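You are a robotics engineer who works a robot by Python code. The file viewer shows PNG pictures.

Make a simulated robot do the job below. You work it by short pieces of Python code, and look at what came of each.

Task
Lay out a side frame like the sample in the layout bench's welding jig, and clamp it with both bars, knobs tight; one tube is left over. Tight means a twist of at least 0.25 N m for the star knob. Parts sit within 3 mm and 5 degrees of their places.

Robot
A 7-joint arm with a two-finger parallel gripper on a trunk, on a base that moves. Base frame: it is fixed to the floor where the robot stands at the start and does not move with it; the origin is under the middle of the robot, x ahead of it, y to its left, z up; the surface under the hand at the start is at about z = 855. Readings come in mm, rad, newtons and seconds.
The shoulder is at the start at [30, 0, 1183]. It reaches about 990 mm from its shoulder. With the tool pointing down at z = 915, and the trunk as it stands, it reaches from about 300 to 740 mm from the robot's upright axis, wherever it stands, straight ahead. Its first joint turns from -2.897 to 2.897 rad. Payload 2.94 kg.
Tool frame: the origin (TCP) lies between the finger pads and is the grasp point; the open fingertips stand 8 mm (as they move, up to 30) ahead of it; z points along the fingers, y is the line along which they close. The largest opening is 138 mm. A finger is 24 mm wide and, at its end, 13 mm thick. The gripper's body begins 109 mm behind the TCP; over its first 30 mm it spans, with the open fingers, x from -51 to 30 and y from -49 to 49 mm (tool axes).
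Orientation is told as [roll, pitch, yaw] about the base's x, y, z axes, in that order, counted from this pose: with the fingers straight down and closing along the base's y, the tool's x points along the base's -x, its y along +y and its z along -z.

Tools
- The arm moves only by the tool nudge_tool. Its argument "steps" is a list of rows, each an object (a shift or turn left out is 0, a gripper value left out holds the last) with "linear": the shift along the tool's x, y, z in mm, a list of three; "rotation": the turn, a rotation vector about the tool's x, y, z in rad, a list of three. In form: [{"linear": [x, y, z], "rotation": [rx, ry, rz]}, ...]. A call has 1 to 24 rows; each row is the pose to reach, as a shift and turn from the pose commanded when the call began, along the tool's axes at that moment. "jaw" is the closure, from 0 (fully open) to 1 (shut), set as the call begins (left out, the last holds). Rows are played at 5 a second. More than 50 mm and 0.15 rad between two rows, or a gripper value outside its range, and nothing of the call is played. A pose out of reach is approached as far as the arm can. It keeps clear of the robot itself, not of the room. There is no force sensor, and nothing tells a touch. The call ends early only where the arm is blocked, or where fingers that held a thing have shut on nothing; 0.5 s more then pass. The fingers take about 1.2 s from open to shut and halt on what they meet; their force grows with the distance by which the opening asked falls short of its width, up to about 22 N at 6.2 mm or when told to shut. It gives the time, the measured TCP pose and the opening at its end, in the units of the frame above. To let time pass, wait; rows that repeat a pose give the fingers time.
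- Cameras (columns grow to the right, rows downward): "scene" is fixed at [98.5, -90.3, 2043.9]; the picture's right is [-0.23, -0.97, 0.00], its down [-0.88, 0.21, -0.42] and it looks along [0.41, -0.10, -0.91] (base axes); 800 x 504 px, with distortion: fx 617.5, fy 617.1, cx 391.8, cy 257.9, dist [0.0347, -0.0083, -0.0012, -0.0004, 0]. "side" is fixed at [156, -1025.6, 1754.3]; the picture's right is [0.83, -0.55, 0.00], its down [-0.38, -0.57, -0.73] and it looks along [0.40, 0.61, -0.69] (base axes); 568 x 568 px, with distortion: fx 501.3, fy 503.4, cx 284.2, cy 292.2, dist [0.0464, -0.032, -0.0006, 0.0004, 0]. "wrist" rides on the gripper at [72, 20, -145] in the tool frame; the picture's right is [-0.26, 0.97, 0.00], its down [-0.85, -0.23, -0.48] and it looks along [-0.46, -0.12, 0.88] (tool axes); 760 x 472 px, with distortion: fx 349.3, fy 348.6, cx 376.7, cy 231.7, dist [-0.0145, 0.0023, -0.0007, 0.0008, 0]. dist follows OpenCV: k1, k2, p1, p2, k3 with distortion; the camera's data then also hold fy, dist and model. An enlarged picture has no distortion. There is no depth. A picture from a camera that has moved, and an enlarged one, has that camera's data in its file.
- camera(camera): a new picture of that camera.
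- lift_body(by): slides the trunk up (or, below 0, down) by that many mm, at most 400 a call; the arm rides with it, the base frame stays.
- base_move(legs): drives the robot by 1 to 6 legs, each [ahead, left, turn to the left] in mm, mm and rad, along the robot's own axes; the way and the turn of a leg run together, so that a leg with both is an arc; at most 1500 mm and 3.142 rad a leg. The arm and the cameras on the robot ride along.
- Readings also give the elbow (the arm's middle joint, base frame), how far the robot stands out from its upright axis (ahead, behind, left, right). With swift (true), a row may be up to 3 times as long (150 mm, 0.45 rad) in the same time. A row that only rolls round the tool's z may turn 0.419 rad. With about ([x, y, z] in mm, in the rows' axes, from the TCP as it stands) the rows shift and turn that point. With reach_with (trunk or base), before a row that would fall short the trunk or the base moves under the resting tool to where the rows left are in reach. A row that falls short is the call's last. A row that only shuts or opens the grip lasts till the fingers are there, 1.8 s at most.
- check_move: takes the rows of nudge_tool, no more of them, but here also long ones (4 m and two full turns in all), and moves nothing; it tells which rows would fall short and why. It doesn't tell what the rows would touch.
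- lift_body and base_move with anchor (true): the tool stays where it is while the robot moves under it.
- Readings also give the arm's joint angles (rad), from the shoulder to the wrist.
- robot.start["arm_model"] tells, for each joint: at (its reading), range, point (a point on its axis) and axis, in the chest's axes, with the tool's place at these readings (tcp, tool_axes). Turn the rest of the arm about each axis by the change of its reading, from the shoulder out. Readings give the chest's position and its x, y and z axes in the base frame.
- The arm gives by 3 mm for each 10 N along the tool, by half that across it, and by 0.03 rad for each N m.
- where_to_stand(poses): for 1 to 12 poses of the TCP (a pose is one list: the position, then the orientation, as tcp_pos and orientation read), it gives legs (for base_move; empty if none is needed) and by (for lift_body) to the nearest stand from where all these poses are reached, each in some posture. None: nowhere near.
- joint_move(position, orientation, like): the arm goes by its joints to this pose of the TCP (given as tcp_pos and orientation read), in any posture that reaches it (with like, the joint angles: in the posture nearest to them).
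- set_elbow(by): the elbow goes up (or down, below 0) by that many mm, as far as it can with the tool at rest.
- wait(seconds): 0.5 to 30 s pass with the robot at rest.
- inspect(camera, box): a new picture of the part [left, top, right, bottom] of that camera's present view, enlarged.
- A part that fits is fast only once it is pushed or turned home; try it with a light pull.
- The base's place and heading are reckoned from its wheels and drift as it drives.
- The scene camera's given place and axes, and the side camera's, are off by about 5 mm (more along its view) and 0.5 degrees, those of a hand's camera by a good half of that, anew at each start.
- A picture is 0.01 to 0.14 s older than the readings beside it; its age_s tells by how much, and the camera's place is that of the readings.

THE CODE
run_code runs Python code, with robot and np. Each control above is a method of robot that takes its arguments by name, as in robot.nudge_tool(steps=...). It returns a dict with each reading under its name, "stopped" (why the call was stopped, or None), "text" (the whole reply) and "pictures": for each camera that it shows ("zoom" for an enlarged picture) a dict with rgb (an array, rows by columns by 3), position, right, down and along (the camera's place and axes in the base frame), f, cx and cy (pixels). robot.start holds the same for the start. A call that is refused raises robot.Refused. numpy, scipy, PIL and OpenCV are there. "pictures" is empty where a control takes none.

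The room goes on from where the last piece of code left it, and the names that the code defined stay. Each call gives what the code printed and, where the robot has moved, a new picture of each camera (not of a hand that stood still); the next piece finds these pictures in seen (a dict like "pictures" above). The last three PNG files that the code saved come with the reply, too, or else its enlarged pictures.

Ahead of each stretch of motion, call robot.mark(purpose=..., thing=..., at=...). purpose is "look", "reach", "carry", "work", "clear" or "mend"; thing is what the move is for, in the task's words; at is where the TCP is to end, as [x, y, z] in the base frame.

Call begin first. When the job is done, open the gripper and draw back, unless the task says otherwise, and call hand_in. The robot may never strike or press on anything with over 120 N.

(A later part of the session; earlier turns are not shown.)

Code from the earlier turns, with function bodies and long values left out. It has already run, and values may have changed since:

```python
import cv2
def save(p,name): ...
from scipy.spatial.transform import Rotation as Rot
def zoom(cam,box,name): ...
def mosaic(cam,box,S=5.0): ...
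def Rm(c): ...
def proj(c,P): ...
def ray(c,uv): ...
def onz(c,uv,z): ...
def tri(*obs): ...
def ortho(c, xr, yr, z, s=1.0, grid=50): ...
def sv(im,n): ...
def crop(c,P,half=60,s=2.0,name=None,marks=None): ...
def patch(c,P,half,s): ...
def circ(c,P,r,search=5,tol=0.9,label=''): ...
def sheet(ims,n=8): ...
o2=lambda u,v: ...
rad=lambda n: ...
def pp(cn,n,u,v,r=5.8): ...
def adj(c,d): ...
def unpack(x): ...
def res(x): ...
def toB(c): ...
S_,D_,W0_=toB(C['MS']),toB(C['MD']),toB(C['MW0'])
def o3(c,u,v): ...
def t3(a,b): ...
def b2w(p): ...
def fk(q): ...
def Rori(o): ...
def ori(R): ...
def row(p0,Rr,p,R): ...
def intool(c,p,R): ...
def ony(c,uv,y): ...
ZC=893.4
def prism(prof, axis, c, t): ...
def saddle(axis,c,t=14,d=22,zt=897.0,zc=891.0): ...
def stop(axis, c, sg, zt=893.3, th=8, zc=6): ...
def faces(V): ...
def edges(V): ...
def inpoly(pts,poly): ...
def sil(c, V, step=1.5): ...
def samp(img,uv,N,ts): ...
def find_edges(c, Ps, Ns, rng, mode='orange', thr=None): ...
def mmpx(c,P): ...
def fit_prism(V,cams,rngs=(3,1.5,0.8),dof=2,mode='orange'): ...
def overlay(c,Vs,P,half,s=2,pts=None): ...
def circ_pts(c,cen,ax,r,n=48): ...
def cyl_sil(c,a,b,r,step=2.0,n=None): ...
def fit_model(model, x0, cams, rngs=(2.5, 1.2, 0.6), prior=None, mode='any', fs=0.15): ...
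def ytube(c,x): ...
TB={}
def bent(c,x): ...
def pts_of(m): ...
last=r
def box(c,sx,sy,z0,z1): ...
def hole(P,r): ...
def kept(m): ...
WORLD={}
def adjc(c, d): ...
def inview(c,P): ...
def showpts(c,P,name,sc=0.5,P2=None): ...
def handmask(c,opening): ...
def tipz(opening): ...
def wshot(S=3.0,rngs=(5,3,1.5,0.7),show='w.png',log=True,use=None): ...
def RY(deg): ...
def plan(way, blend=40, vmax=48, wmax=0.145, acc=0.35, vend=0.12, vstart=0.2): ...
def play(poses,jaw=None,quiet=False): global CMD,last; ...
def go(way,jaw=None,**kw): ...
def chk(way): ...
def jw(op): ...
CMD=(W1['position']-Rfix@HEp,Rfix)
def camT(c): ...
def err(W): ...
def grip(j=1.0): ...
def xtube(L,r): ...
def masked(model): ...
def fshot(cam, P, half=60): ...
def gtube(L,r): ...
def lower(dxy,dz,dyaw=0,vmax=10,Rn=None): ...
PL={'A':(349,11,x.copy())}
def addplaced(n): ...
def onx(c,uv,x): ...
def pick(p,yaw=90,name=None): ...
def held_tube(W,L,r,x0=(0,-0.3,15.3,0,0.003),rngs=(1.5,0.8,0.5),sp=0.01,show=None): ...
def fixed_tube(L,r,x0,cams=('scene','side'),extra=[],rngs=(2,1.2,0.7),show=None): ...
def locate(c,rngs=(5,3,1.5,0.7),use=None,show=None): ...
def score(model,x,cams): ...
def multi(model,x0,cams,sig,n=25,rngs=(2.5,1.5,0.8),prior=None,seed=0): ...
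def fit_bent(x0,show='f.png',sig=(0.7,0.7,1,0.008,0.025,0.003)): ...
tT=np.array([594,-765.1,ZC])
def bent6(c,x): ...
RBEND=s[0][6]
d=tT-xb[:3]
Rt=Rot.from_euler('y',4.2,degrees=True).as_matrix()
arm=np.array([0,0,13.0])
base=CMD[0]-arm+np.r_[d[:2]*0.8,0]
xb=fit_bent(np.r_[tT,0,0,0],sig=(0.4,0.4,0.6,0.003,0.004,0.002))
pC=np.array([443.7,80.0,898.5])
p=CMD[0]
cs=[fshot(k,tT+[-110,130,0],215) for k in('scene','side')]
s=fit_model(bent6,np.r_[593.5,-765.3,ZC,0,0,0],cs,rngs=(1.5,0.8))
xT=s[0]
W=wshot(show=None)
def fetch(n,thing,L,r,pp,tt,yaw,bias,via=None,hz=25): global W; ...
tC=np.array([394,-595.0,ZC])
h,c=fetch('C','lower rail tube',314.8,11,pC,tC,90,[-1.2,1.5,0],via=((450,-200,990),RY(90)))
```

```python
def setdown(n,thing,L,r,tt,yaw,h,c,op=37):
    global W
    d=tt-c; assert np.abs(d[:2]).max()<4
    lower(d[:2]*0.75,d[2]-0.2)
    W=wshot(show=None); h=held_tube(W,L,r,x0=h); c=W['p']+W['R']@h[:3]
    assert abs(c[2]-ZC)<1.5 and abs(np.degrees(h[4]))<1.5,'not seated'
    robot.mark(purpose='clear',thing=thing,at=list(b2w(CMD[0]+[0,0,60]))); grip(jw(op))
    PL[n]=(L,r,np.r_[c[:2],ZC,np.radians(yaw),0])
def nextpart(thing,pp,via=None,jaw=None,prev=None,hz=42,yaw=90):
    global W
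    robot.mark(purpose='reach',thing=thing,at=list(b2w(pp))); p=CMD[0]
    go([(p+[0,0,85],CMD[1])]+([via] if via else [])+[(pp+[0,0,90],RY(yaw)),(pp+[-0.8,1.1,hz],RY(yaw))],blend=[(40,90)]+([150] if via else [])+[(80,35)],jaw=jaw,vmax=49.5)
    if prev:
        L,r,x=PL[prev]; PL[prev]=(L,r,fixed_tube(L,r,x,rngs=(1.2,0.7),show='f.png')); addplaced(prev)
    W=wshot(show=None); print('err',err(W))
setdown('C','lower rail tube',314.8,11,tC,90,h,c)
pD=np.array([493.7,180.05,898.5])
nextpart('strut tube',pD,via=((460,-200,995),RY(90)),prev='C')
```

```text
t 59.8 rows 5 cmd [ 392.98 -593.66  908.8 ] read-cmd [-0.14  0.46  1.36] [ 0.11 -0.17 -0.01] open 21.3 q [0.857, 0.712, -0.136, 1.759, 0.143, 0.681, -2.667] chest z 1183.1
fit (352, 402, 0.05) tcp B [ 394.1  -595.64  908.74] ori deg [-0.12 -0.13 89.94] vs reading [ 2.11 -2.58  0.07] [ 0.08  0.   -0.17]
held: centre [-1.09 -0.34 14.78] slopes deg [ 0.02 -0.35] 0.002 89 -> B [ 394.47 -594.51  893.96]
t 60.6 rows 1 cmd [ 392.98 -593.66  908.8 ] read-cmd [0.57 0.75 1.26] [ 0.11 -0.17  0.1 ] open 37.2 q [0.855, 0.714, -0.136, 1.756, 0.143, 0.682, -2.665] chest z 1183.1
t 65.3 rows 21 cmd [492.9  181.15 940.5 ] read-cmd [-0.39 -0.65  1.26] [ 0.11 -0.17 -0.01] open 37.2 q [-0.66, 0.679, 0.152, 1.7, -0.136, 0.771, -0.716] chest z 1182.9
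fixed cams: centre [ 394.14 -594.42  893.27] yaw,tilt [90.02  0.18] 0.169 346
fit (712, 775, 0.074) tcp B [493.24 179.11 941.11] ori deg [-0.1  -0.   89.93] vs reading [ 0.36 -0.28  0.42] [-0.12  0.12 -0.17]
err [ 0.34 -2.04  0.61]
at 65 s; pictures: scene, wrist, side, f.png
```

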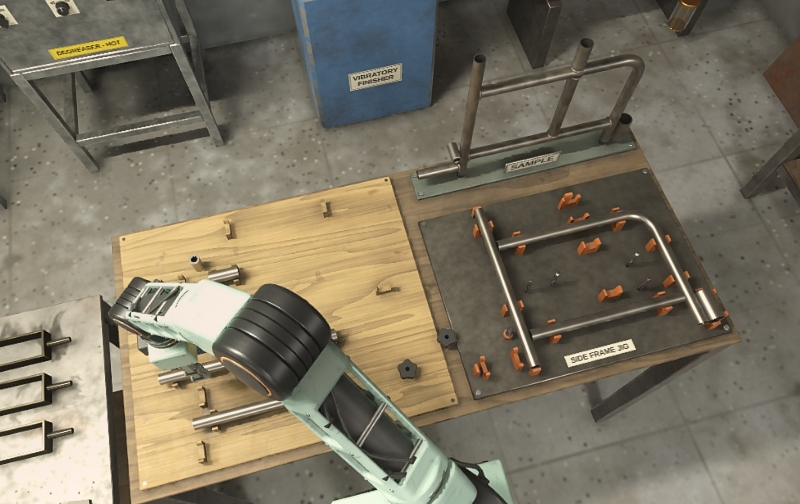

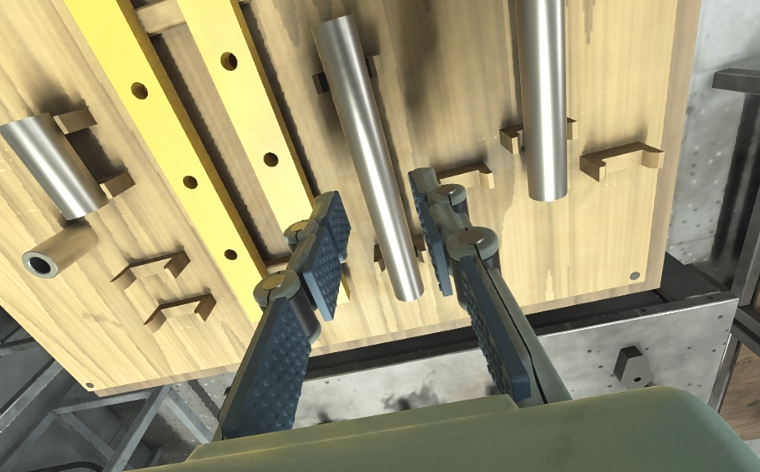

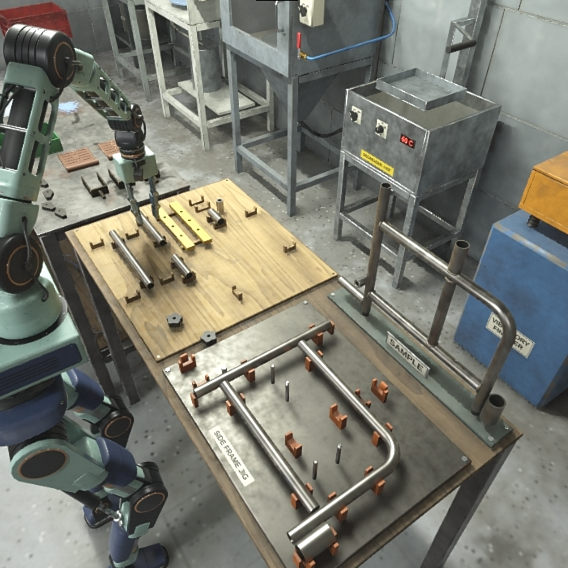

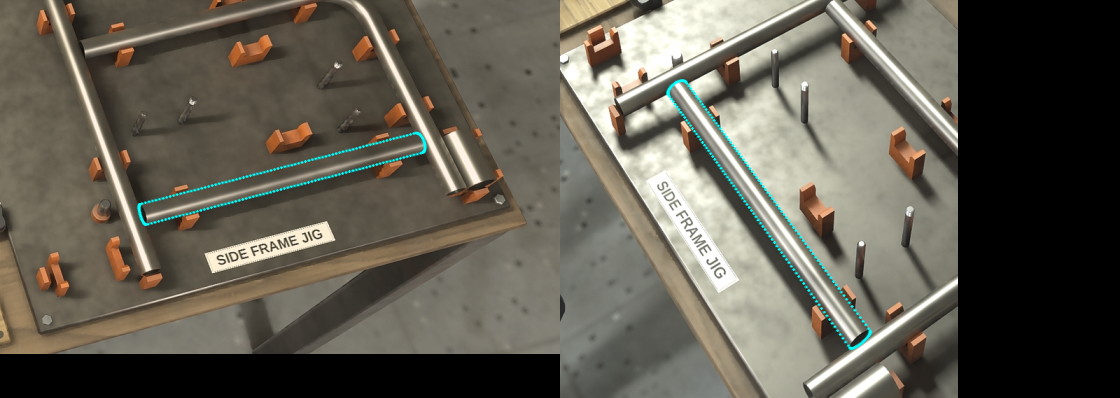

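```python
tD=np.array([493.8,-625.1,ZC])
h,c=fetch('D','strut tube',174.8,11,pD,tD,0,[-1.2,0.9,0])
```

```text
t 66.6 rows 5 cmd [493.47 181.47 898.07] read-cmd [ 1.25 -0.72  1.09] [ 0.11 -0.17  0.07] open 37.2 q [-0.684, 0.757, 0.119, 1.7, -0.127, 0.689, -0.724] chest z 1181.8
t 67.4 rows 1 cmd [493.47 181.47 898.07] read-cmd [ 1.55 -0.53  0.99] [ 0.11 -0.17  0.07] open 21.6 q [-0.684, 0.759, 0.119, 1.698, -0.127, 0.689, -0.724] chest z 1181.8
fit (486, 502, 0.078) tcp B [494.66 179.49 898.66] ori deg [-0.14  0.01 89.95] vs reading [-0.7   0.5   0.72] [-0.    0.09 -0.03]
expected in hand [-0.57  0.98 14.98]
held: centre [-0.41 -0.24 14.36] slopes deg [-0.05 -0.24] 0.038 152 -> B [494.94 179.9  884.3 ]
t 72.3 rows 22 cmd [ 492.19 -623.96  932.76] read-cmd [0.02 0.52 0.2 ] [ 0.    0.   -0.08] open 21.6 q [0.625, 0.878, -0.356, 1.388, 0.34, 0.935, -1.087] chest z 1182.2
fit (642, 803, 0.123) tcp B [ 493.31 -624.76  932.27] ori deg [ 0.05  0.   -0.1 ] vs reading [0.56 0.01 0.07] [ 0.25 -0.03 -0.06]
held: centre [-0.31 -0.38 15.13] slopes deg [-0.1   0.37] 0.035 151 -> B [ 493.62 -625.13  917.13]
fixed cams: centre [ 493.64 -624.92  917.3 ] yaw,tilt [-0.1   0.08] 0.039 242
to go [  0.18   0.03 -23.73]
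at 72 s; pictures: scene, wrist, side, h.png
```

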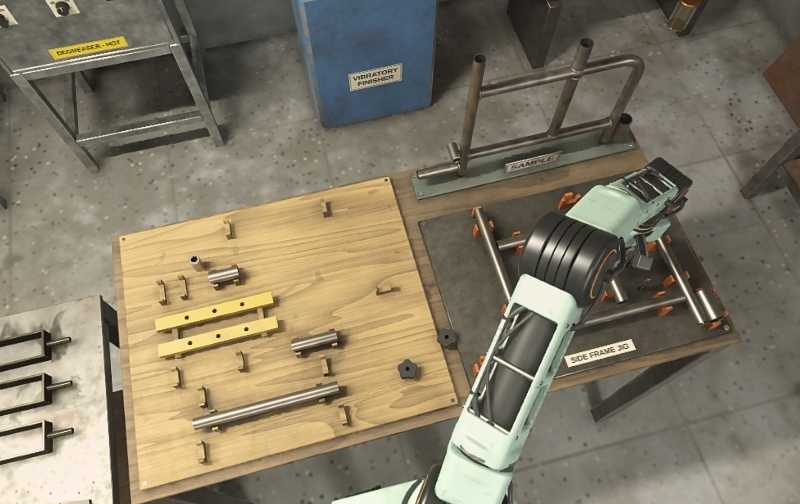

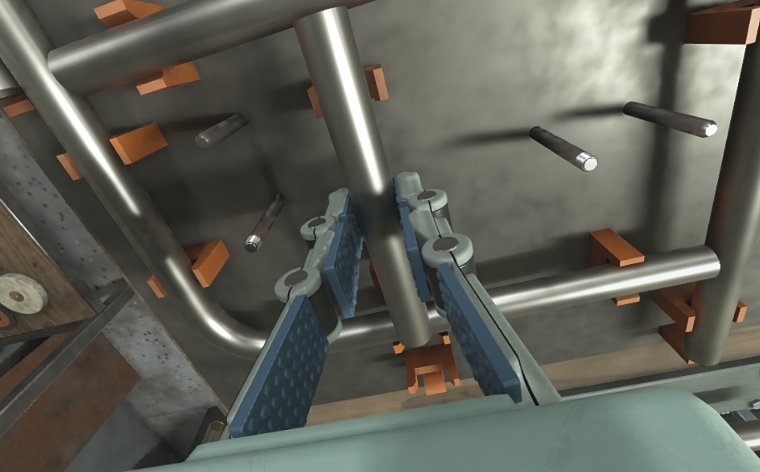

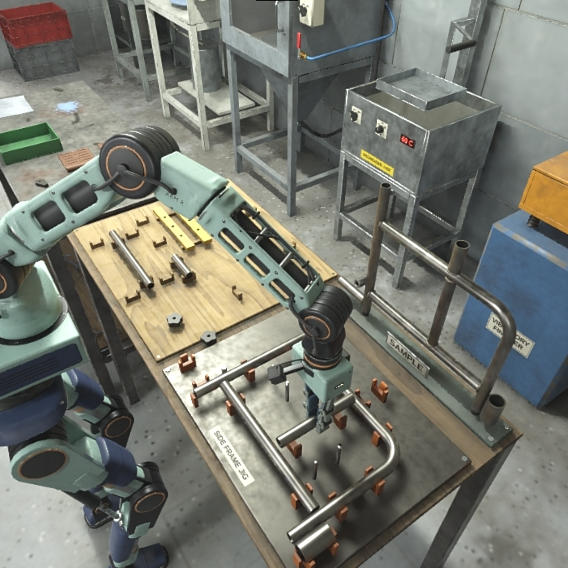

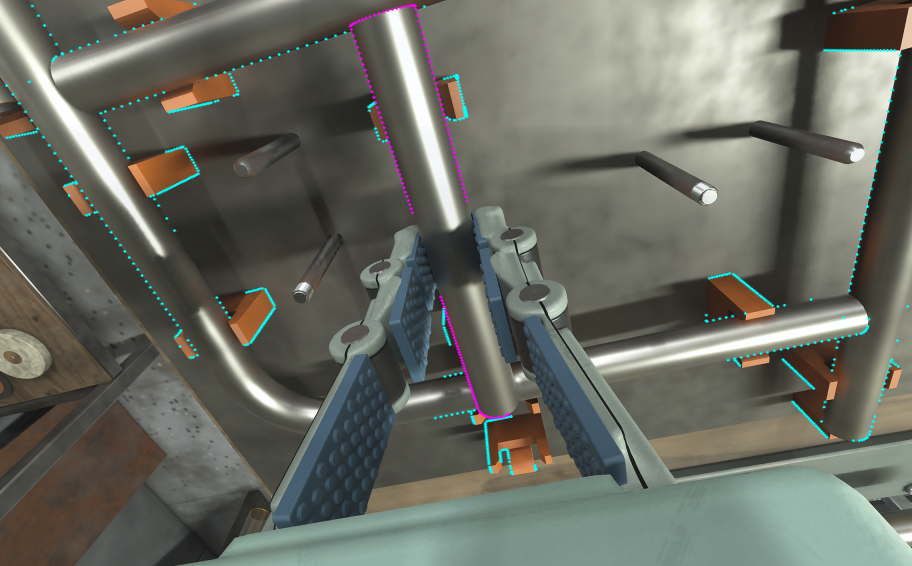

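```python
WD_=W; zs=zoom('wrist',[570,105,730,190],'a')
setdown('D','strut tube',174.8,11,tD,0,h,c,op=40)
pF=np.array([678.7,120.1,898.5])
nextpart('short tube (arm socket)',pF,prev='D')
```

```text
t 73.5 rows 5 cmd [ 492.32 -623.94  908.83] read-cmd [-0.51  1.11  1.43] [-0.11  0.   -0.08] open 21.6 q [0.632, 0.915, -0.344, 1.393, 0.347, 0.892, -1.093] chest z 1182.2
fit (470, 637, 0.107) tcp B [ 493.35 -624.32  908.17] ori deg [-0.12 -0.04 -0.06] vs reading [1.19 1.02 0.49] [ 0.05 -0.08 -0.14]
held: centre [-0.33 -0.32 14.75] slopes deg [-0.06  0.05] 0.038 151 -> B [ 493.69 -624.67  893.42]
t 74.3 rows 1 cmd [ 492.32 -623.94  908.83] read-cmd [-0.21  1.1   0.33] [-0.06 -0.06  0.03] open 40.2 q [0.63, 0.915, -0.344, 1.395, 0.349, 0.89, -1.091] chest z 1182.2
t 79.0 rows 21 cmd [677.9 121.2 940.5] read-cmd [1.66 0.64 0.76] [-0.   -0.11 -0.07] open 40.2 q [-0.466, 0.976, 0.073, 1.11, -0.072, 1.058, -1.051] chest z 1182.3
fixed cams: centre [ 493.87 -624.54  893.26] yaw,tilt [-0.01  0.05] 0.091 327
fit (447, 472, 0.065) tcp B [679.8  119.88 940.24] ori deg [-0.09  0.11 89.85] vs reading [ 0.33 -1.44 -0.81] [ 0.03  0.07 -0.05]
err [ 1.9  -1.32 -0.26]
at 79 s; pictures: scene, wrist, side, a.png, f.png
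```

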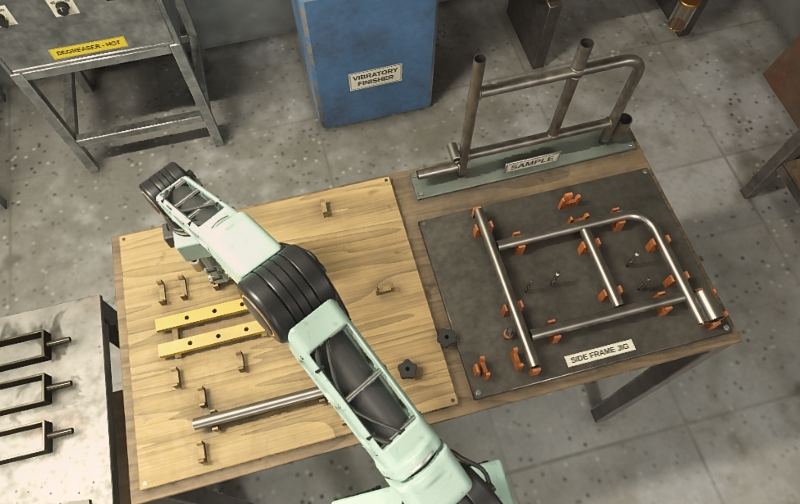

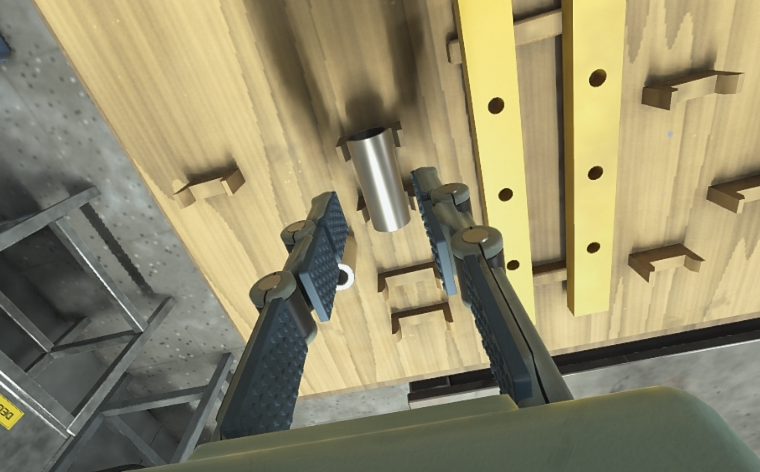

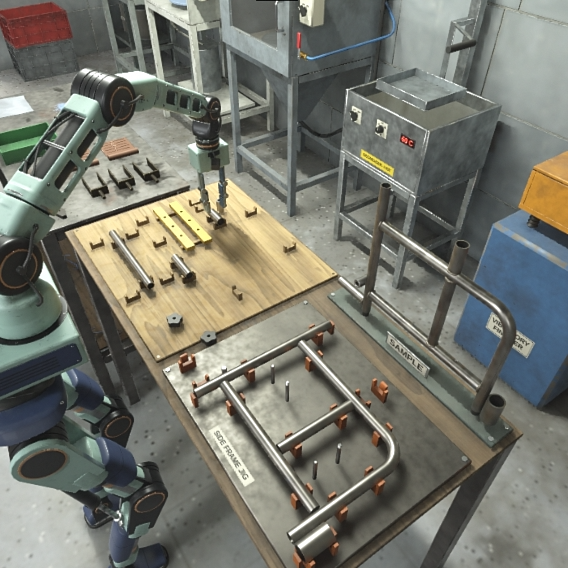

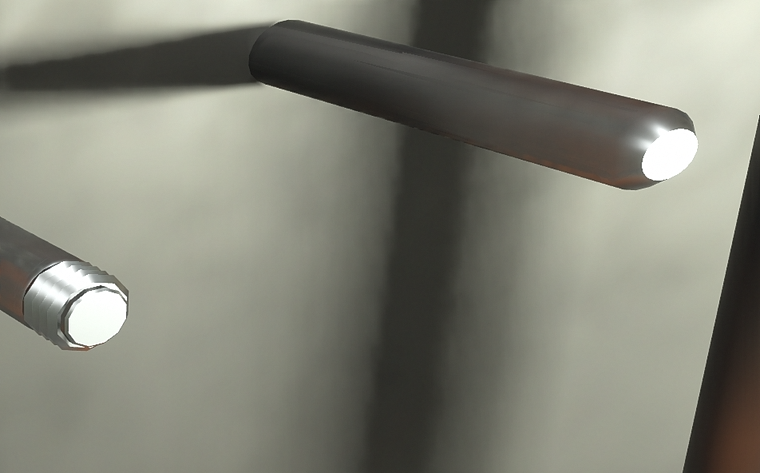

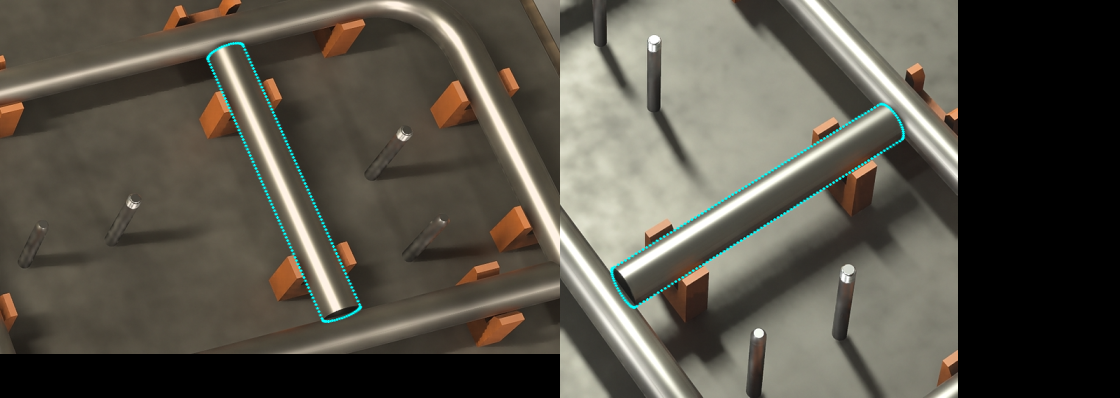

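```python
tF=np.array([635.5,-625.1,ZC])
h,c=fetch('F','short tube (arm socket)',58.3,12.5,pF,tF,0,[-1.3,0.8,0])
```

```text
t 80.2 rows 5 cmd [677.37 121.02 898.68] read-cmd [ 0.26 -0.64  2.08] [ 0.    0.   -0.26] open 40.2 q [-0.466, 1.033, 0.073, 1.126, -0.077, 0.986, -1.047] chest z 1182.3
t 81.0 rows 1 cmd [677.37 121.02 898.68] read-cmd [ 0.16 -0.74  1.98] [ 0.    0.   -0.26] open 24.6 q [-0.466, 1.033, 0.073, 1.126, -0.077, 0.986, -1.047] chest z 1182.3
fit (318, 319, 0.067) tcp B [678.27 119.02 898.93] ori deg [ 0.01  0.14 89.86] vs reading [-0.87 -1.15 -0.29] [0.01 0.13 0.04]
expected in hand [-1.1  -0.43 15.18]
held: centre [-1.64 -0.39 15.96] slopes deg [ 0.1  -0.74] 0.033 85 -> B [678.67 120.62 882.97]
t 85.7 rows 21 cmd [ 632.56 -623.91  934.36] read-cmd [-0.21  1.89  1.01] [-0.29 -0.06  0.15] open 24.6 q [0.586, 1.176, -0.286, 0.754, 0.276, 1.232, -0.817] chest z 1183.4
fit (468, 612, 0.082) tcp B [ 632.01 -623.12  933.35] ori deg [-0.35 -0.36  0.06] vs reading [0.91 1.27 0.77] [ 0.02 -0.22 -0.1 ]
held: centre [-0.96 -0.24 15.06] slopes deg [-0.13 -0.49] 0.078 83 -> B [ 633.07 -623.45  918.3 ]
fixed cams: centre [ 633.42 -623.28  917.52] yaw,tilt [ 0.32 -0.36] 0.051 137
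to go [  2.43  -1.65 -24.9 ]
at 86 s; pictures: scene, wrist, side, h.png
```

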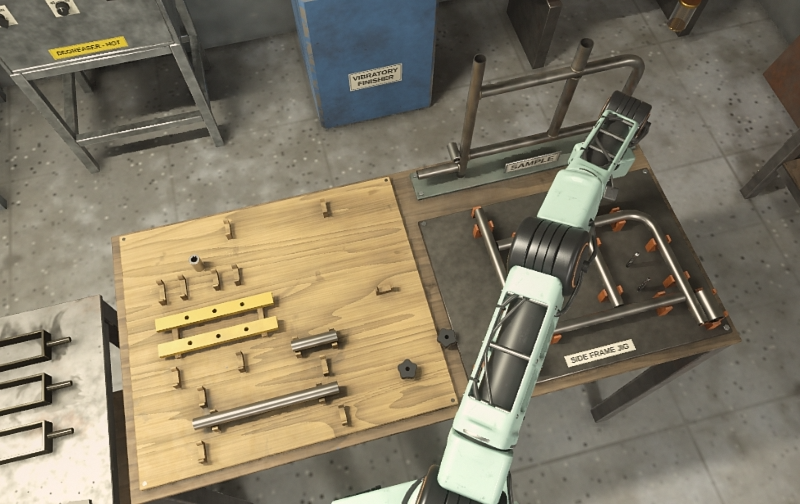

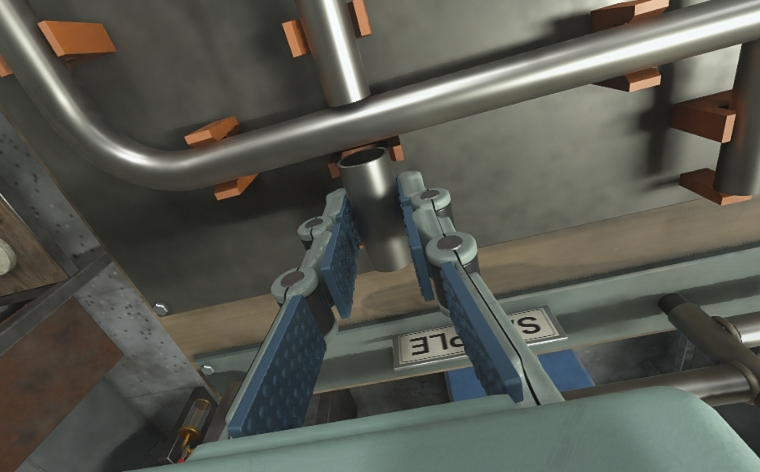

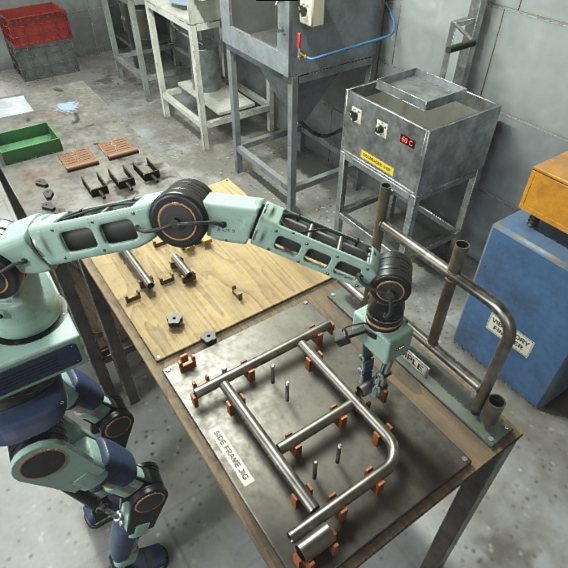

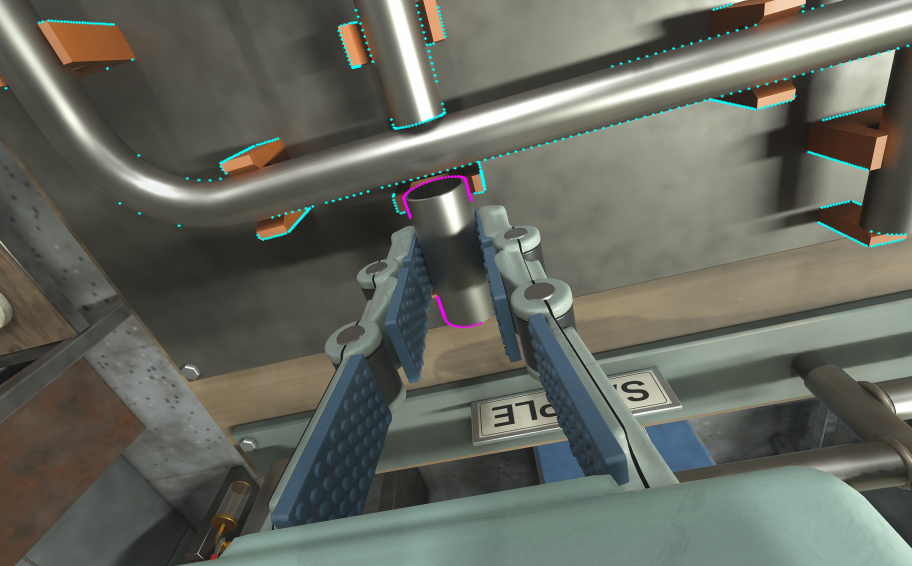

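```python
c=np.array([633.3,-623.35,917.9])
setdown('F','short tube (arm socket)',58.3,12.5,tF,0,h,c,op=38)
pE=np.array([493.66,-29.9,898.5])
nextpart('short tube (rear stub)',pE,prev='F')
```

```text
t 87.2 rows 5 cmd [ 634.21 -625.22  909.66] read-cmd [0.18 0.06 1.11] [ 0.17 -0.17 -0.02] open 24.6 q [0.599, 1.236, -0.276, 0.703, 0.281, 1.229, -0.812] chest z 1183.4
fit (377, 492, 0.073) tcp B [ 635.14 -625.33  909.19] ori deg [ 0.04 -0.34 -0.01] vs reading [ 0.73  0.08 -0.33] [-0.13 -0.17 -0.07]
held: centre [-1.76 -0.42 16.02] slopes deg [ 0.19 -1.01] 0.041 80 -> B [ 637.   -625.74  893.18]
t 87.7 rows 1 cmd [ 634.21 -625.22  909.66] read-cmd [-0.02 -0.33  0.61] [-0.06 -0.06 -0.14] open 37.6 q [0.597, 1.232, -0.278, 0.71, 0.279, 1.223, -0.812] chest z 1183.4
t 91.9 rows 18 cmd [492.86 -28.8  940.5 ] read-cmd [-0.98  1.27  0.16] [-0.   -0.17 -0.36] open 37.6 q [-0.305, 0.457, 0.098, 2.119, -0.084, 0.565, -1.124] chest z 1183.4
fixed cams: centre [ 636.35 -625.54  893.36] yaw,tilt [ 0.   -0.23] 0.084 313
fit (333, 351, 0.055) tcp B [493.34 -29.43 940.88] ori deg [-0.18  0.09 89.69] vs reading [ 0.99 -1.01  1.54] [ 0.03  0.16 -0.11]
err [ 0.48 -0.63  0.38]
at 92 s; pictures: scene, wrist, side, f.png
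```

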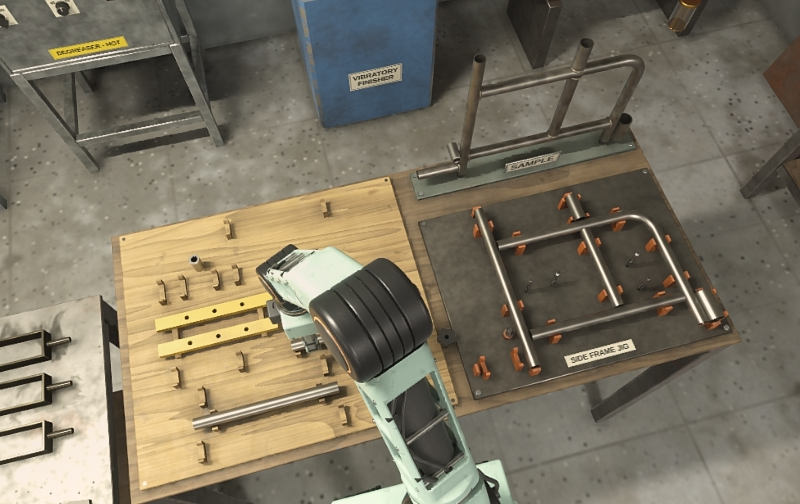

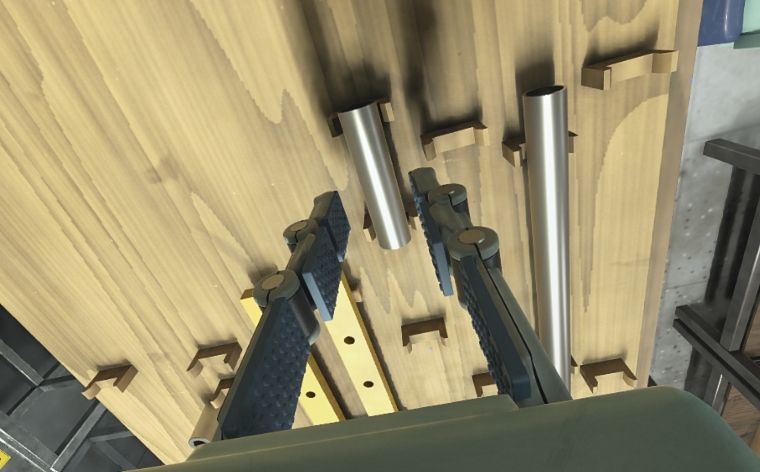

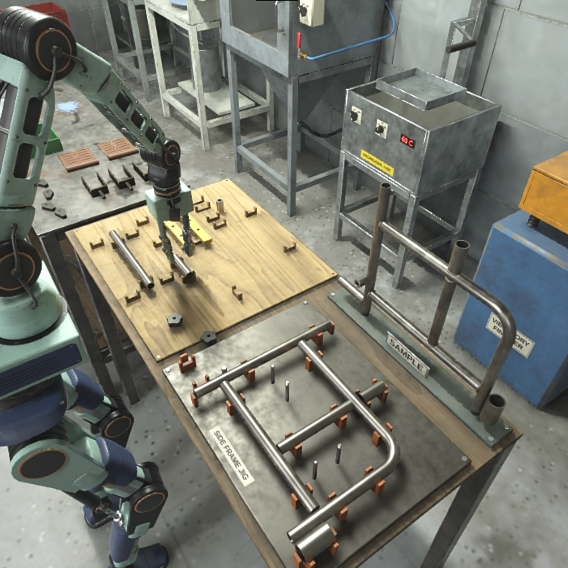

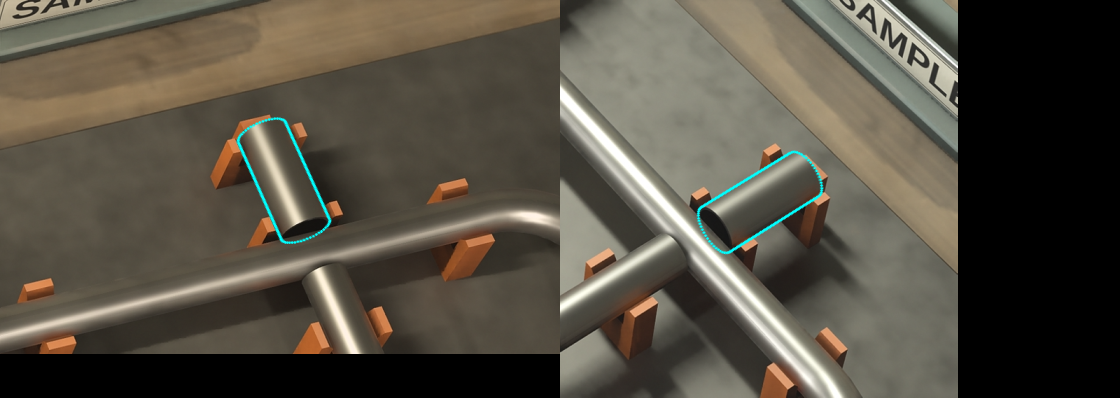

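```python
tE=np.array([358.9,-367.8,ZC])
h,c=fetch('E','short tube (rear stub)',88.3,11,pE,tE,90,[-0.7,2.0,0])
```

```text
t 93.3 rows 5 cmd [493.32 -29.46 898.24] read-cmd [-0.34  2.21  0.63] [ 0.   -0.11  0.12] open 37.6 q [-0.314, 0.562, 0.087, 2.119, -0.108, 0.464, -1.114] chest z 1183.4
t 94.0 rows 1 cmd [493.32 -29.46 898.24] read-cmd [-0.34  2.21  0.63] [ 0.   -0.23  0.12] open 21.5 q [-0.314, 0.562, 0.087, 2.119, -0.108, 0.464, -1.114] chest z 1183.4
fit (74, 83, 0.032) tcp B [494.1  -29.46 898.71] ori deg [-0.33  0.09 90.22] vs reading [-0.12 -0.82  1.11] [ 0.05 -0.04 -0.06]
expected in hand [ 0.41  0.53 15.03]
held: centre [ 0.4  -0.32 14.44] slopes deg [ 0.06 -0.38] 0.003 127 -> B [494.51 -29.87 884.27]
t 97.1 rows 13 cmd [ 357.88 -365.4   932.84] read-cmd [0.36 0.18 1.53] [-0.17 -0.17  0.45] open 21.5 q [0.496, 0.314, -0.157, 2.428, 0.126, 0.403, -2.36] chest z 1183.8
fit (273, 374, 0.113) tcp B [ 359.3  -367.65  933.15] ori deg [-0.37  0.04 90.33] vs reading [ 0.51 -0.95  0.5 ] [ 0.1  -0.2  -0.02]
held: centre [ 0.67 -0.28 14.38] slopes deg [-0.04  0.13] 0.012 124 -> B [ 359.67 -368.33  918.78]
fixed cams: centre [ 359.69 -367.59  918.56] yaw,tilt [90.38  0.03] 0.086 185
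to go [ -0.77   0.53 -25.38]
at 97 s; pictures: scene, wrist, side, h.png
```

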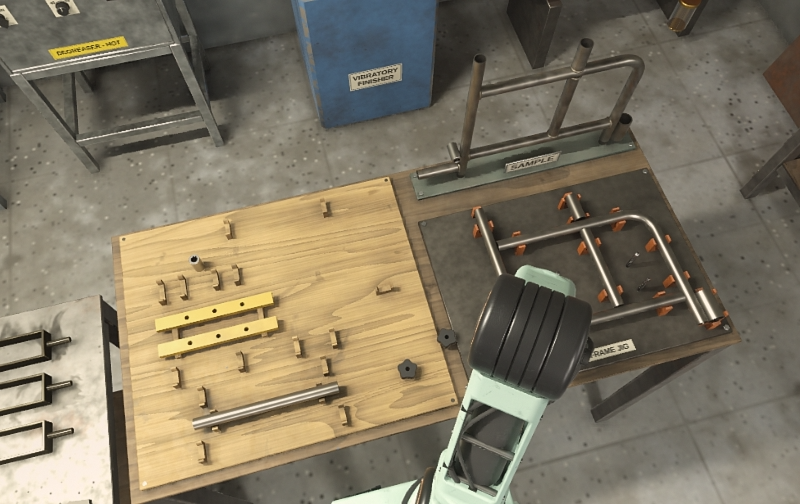

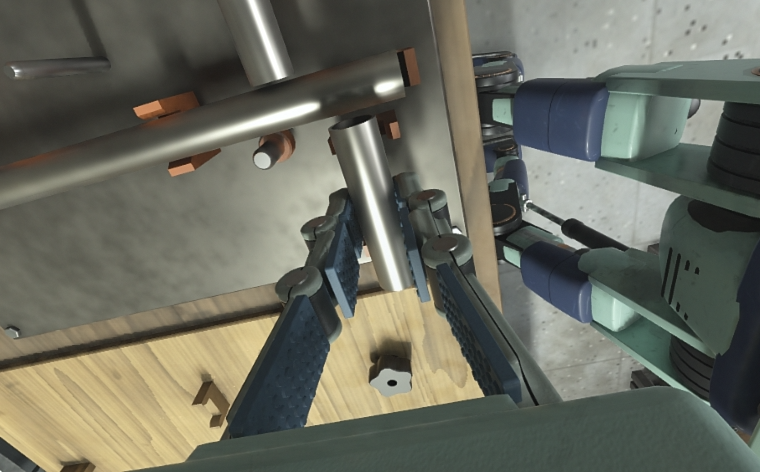

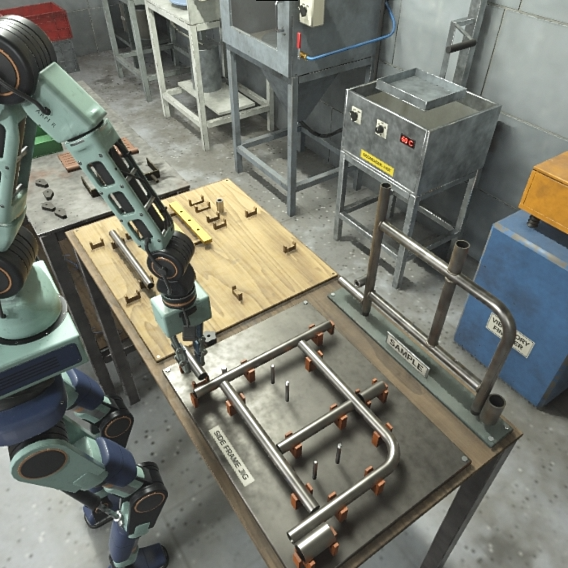

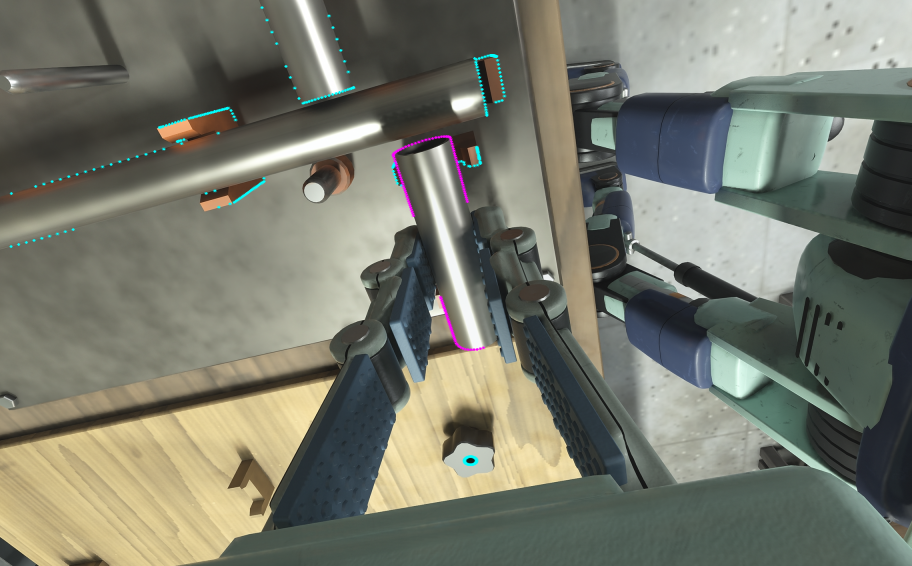

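```python
WE_=W
c=np.array([359.68,-367.9,918.65])
setdown('E','short tube (rear stub)',88.3,11,tE,90,h,c,op=37); WE2_=W
pB=np.array([721.6,175.0,909])
nextpart('axle sleeve',pB,prev='E',hz=30)
ims=[]
for cc,nm in((S_,'S'),(D_,'D'),(WE_,'W'),(WE2_,'W2')):
    uv,Q,r,im=circ(cc,[414,-402.1,898.4],4.6,search=1.5,tol=0.6,label=nm); print(nm,Q,r); ims.append(im)
sv(sheet(ims,4),'a.png')
def vcyl(z0,z1):
    def m(c,x):
        P,N,K,G=cyl_sil(c,[x[0],x[1],z0],[x[0],x[1],z1],x[2],n=30); return P,N,K&(G==0)&inview(c,P)
    return m
print('axle pin',fit_model(vcyl(876,894),[414,-402.1,5.9],[S_,D_,WE_,WE2_],rngs=(0.8,0.5)))
for n,p_ in dict(stud1=(494,-525.1),pin1=(494,-470.1),stud2=(494,-693.1),pin2=(439,-693.1)).items(): print(n,fit_model(vcyl(866,912),[*p_,4],[S_,D_],rngs=(0.8,0.5)))
```

```text
t 98.4 rows 5 cmd [ 357.29 -365.33  907.39] read-cmd [-0.45  0.63  1.98] [0.   0.   0.05] open 21.5 q [0.52, 0.393, -0.127, 2.431, 0.152, 0.325, -2.377] chest z 1183.8
fit (244, 337, 0.128) tcp B [ 359.   -366.85  907.57] ori deg [-0.29  0.07 90.04] vs reading [ 0.08 -2.03 -0.79] [-0.04 -0.19  0.  ]
held: centre [ 0.64 -0.25 14.26] slopes deg [-0.06  0.18] 0.011 113 -> B [ 359.33 -367.51  893.32]
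t 99.1 rows 1 cmd [ 357.29 -365.33  907.39] read-cmd [ 1.34 -0.31  2.68] [0.   0.   0.05] open 36.9 q [0.52, 0.394, -0.127, 2.426, 0.15, 0.326, -2.375] chest z 1183.8
t 103.4 rows 19 cmd [720.8 176.1 939. ] read-cmd [-0.    1.59  0.26] [-0.    0.11  0.05] open 36.9 q [-0.525, 1.272, 0.079, 0.524, -0.077, 1.349, -1.03] chest z 1183.1
fixed cams: centre [ 359.   -367.48  893.36] yaw,tilt [90.16  0.64] 0.057 378
fit (286, 295, 0.05) tcp B [721.94 175.57 937.82] ori deg [ 0.1   0.05 89.97] vs reading [-1.33 -0.01  0.14] [-0.04  0.19 -0.03]
err [ 1.14 -0.53 -1.18]
S [ 413.86 -402.06  898.4 ] 4.342972502289193
D [ 413.73 -401.94  898.4 ] 4.573875883360135
W [ 413.89 -402.15  898.4 ] 4.4145815787196145
W2 [ 413.82 -402.23  898.4 ] 4.4007331952340305
axle pin (array([ 413.77, -402.2 ,    5.89]), 0.092, 236)
stud1 (array([ 493.88, -524.89,    3.89]), 0.087, 87)
pin1 (array([ 493.71, -470.1 ,    3.85]), 0.028, 97)
stud2 (array([ 493.81, -693.15,    3.88]), 0.01, 80)
pin2 (array([ 438.94, -692.85,    3.85]), 0.037, 107)
at 103 s; pictures: scene, wrist, side, f.png, a.png
```

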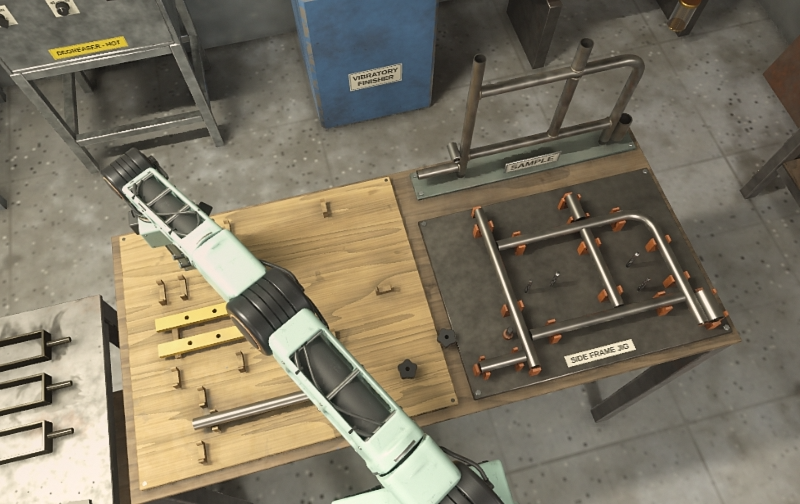

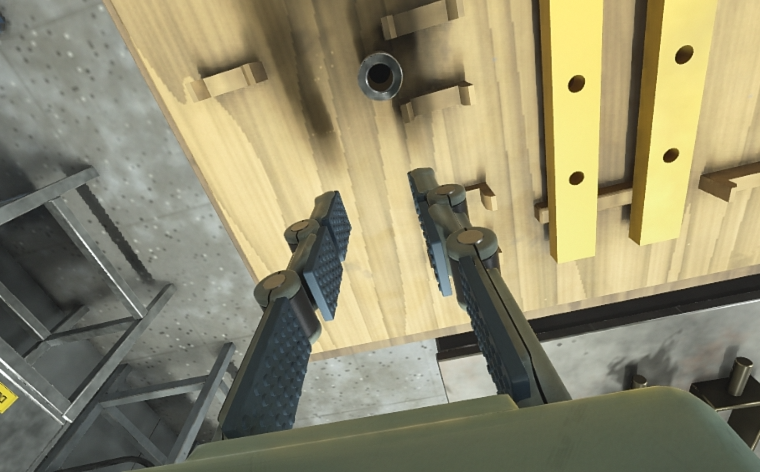

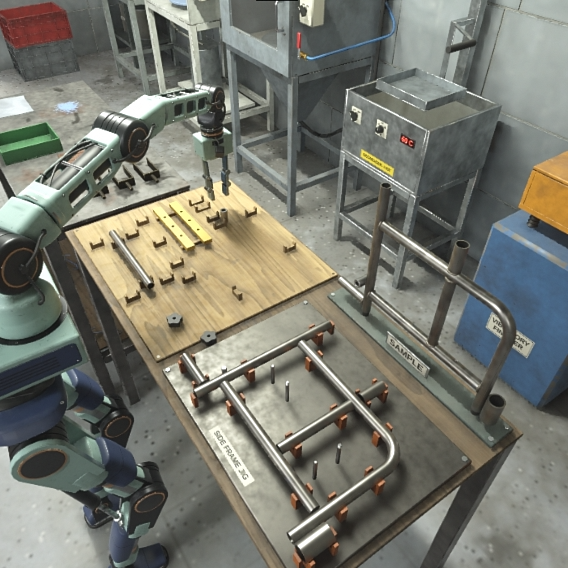

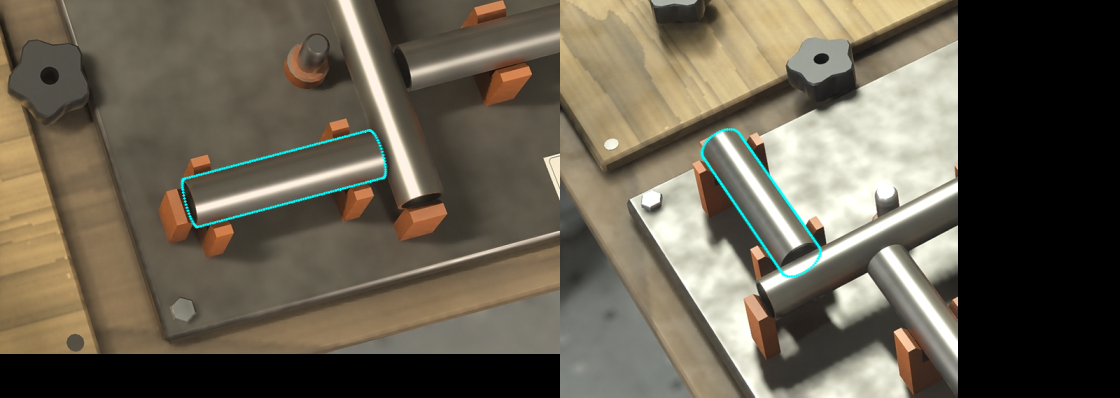

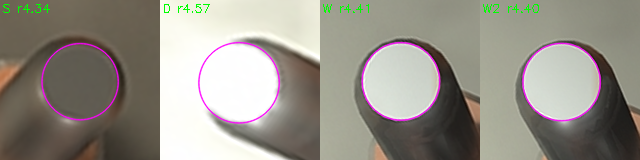

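```python
Pb=onz(W,np.array([380,76.])*3,898.4); print(Pb)
uv,Q,r,im=circ(W,Pb,10.3,search=2,tol=0.9); print(Q,r)
cD=fshot('side',Pb,110)
def vt(c,x):
    P,N,K,G=cyl_sil(c,[x[0],x[1],858.6],[x[0],x[1],x[2]],10.9,n=30); return P,N,K&inview(c,P)
s=multi(vt,[Q[0],Q[1],898.4],[W,cD],[0.5,0.5,0.3],n=6,rngs=(1.5,0.7)); print(s)
sv(sheet([ortho(W,[620,800],[50,230],887,3,20),showpts(cD,pts_of(vt(cD,s[1])),None,1.0)],2),'a.png')
now=robot.camera(camera='side')['pictures']['side']['rgb'].astype(int); df=np.abs(cv2.GaussianBlur(now.astype(np.float32),(0,0),1)-cv2.GaussianBlur(robot.start['pictures']['side']['rgb'].astype(np.float32),(0,0),1)).max(2)
sv(np.clip(df*3,0,255).astype(np.uint8),'b.png')
```

```text
[705.42 118.16 898.4 ]
[705.68 118.67 898.4 ] 10.475452803899405
(np.float64(173.84404332943745), array([705.8 , 118.49, 898.48]), 0.143, 174)
at 103 s; pictures: a.png, b.png
```

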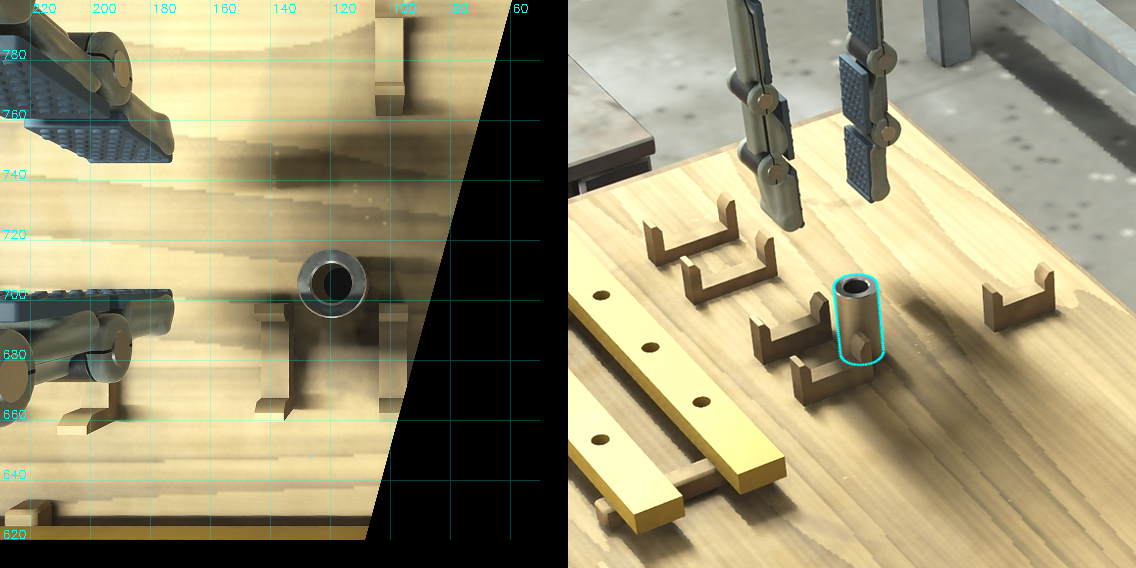

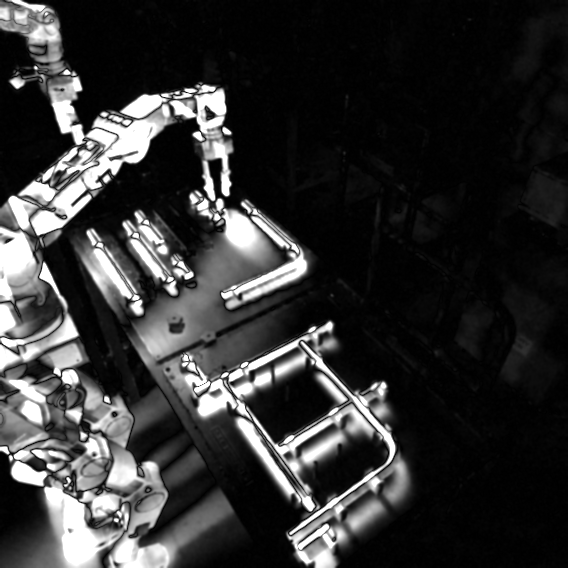

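```python
pB=np.array([705.8,119.2,910])
robot.mark(purpose='reach',thing='axle sleeve',at=list(b2w(pB)))
go([(pB+[-0.8,1.0,27],RY(90))],vmax=25)
W=wshot(show=None); print(err(W))
uv,Q,r,im=circ(W,[705.8,118.5,898.4],10.3,search=3,tol=0.9); print(Q,r); sv(im,'a.png')
```

```text
t 104.8 rows 6 cmd [705.  120.2 937. ] read-cmd [-0.55  0.78 -0.04] [0.11 0.   0.05] open 36.9 q [-0.447, 1.058, 0.082, 0.958, -0.077, 1.127, -1.075] chest z 1183.1
fit (342, 347, 0.064) tcp B [705.32 119.4  935.84] ori deg [ 0.07 -0.05 90.02] vs reading [ 1.1  -1.53  0.59] [-0.06  0.23 -0.06]
[ 0.32 -0.8  -1.16]
[705.37 118.44 898.4 ] 10.692158268440753
at 105 s; pictures: scene, wrist, side, a.png
```

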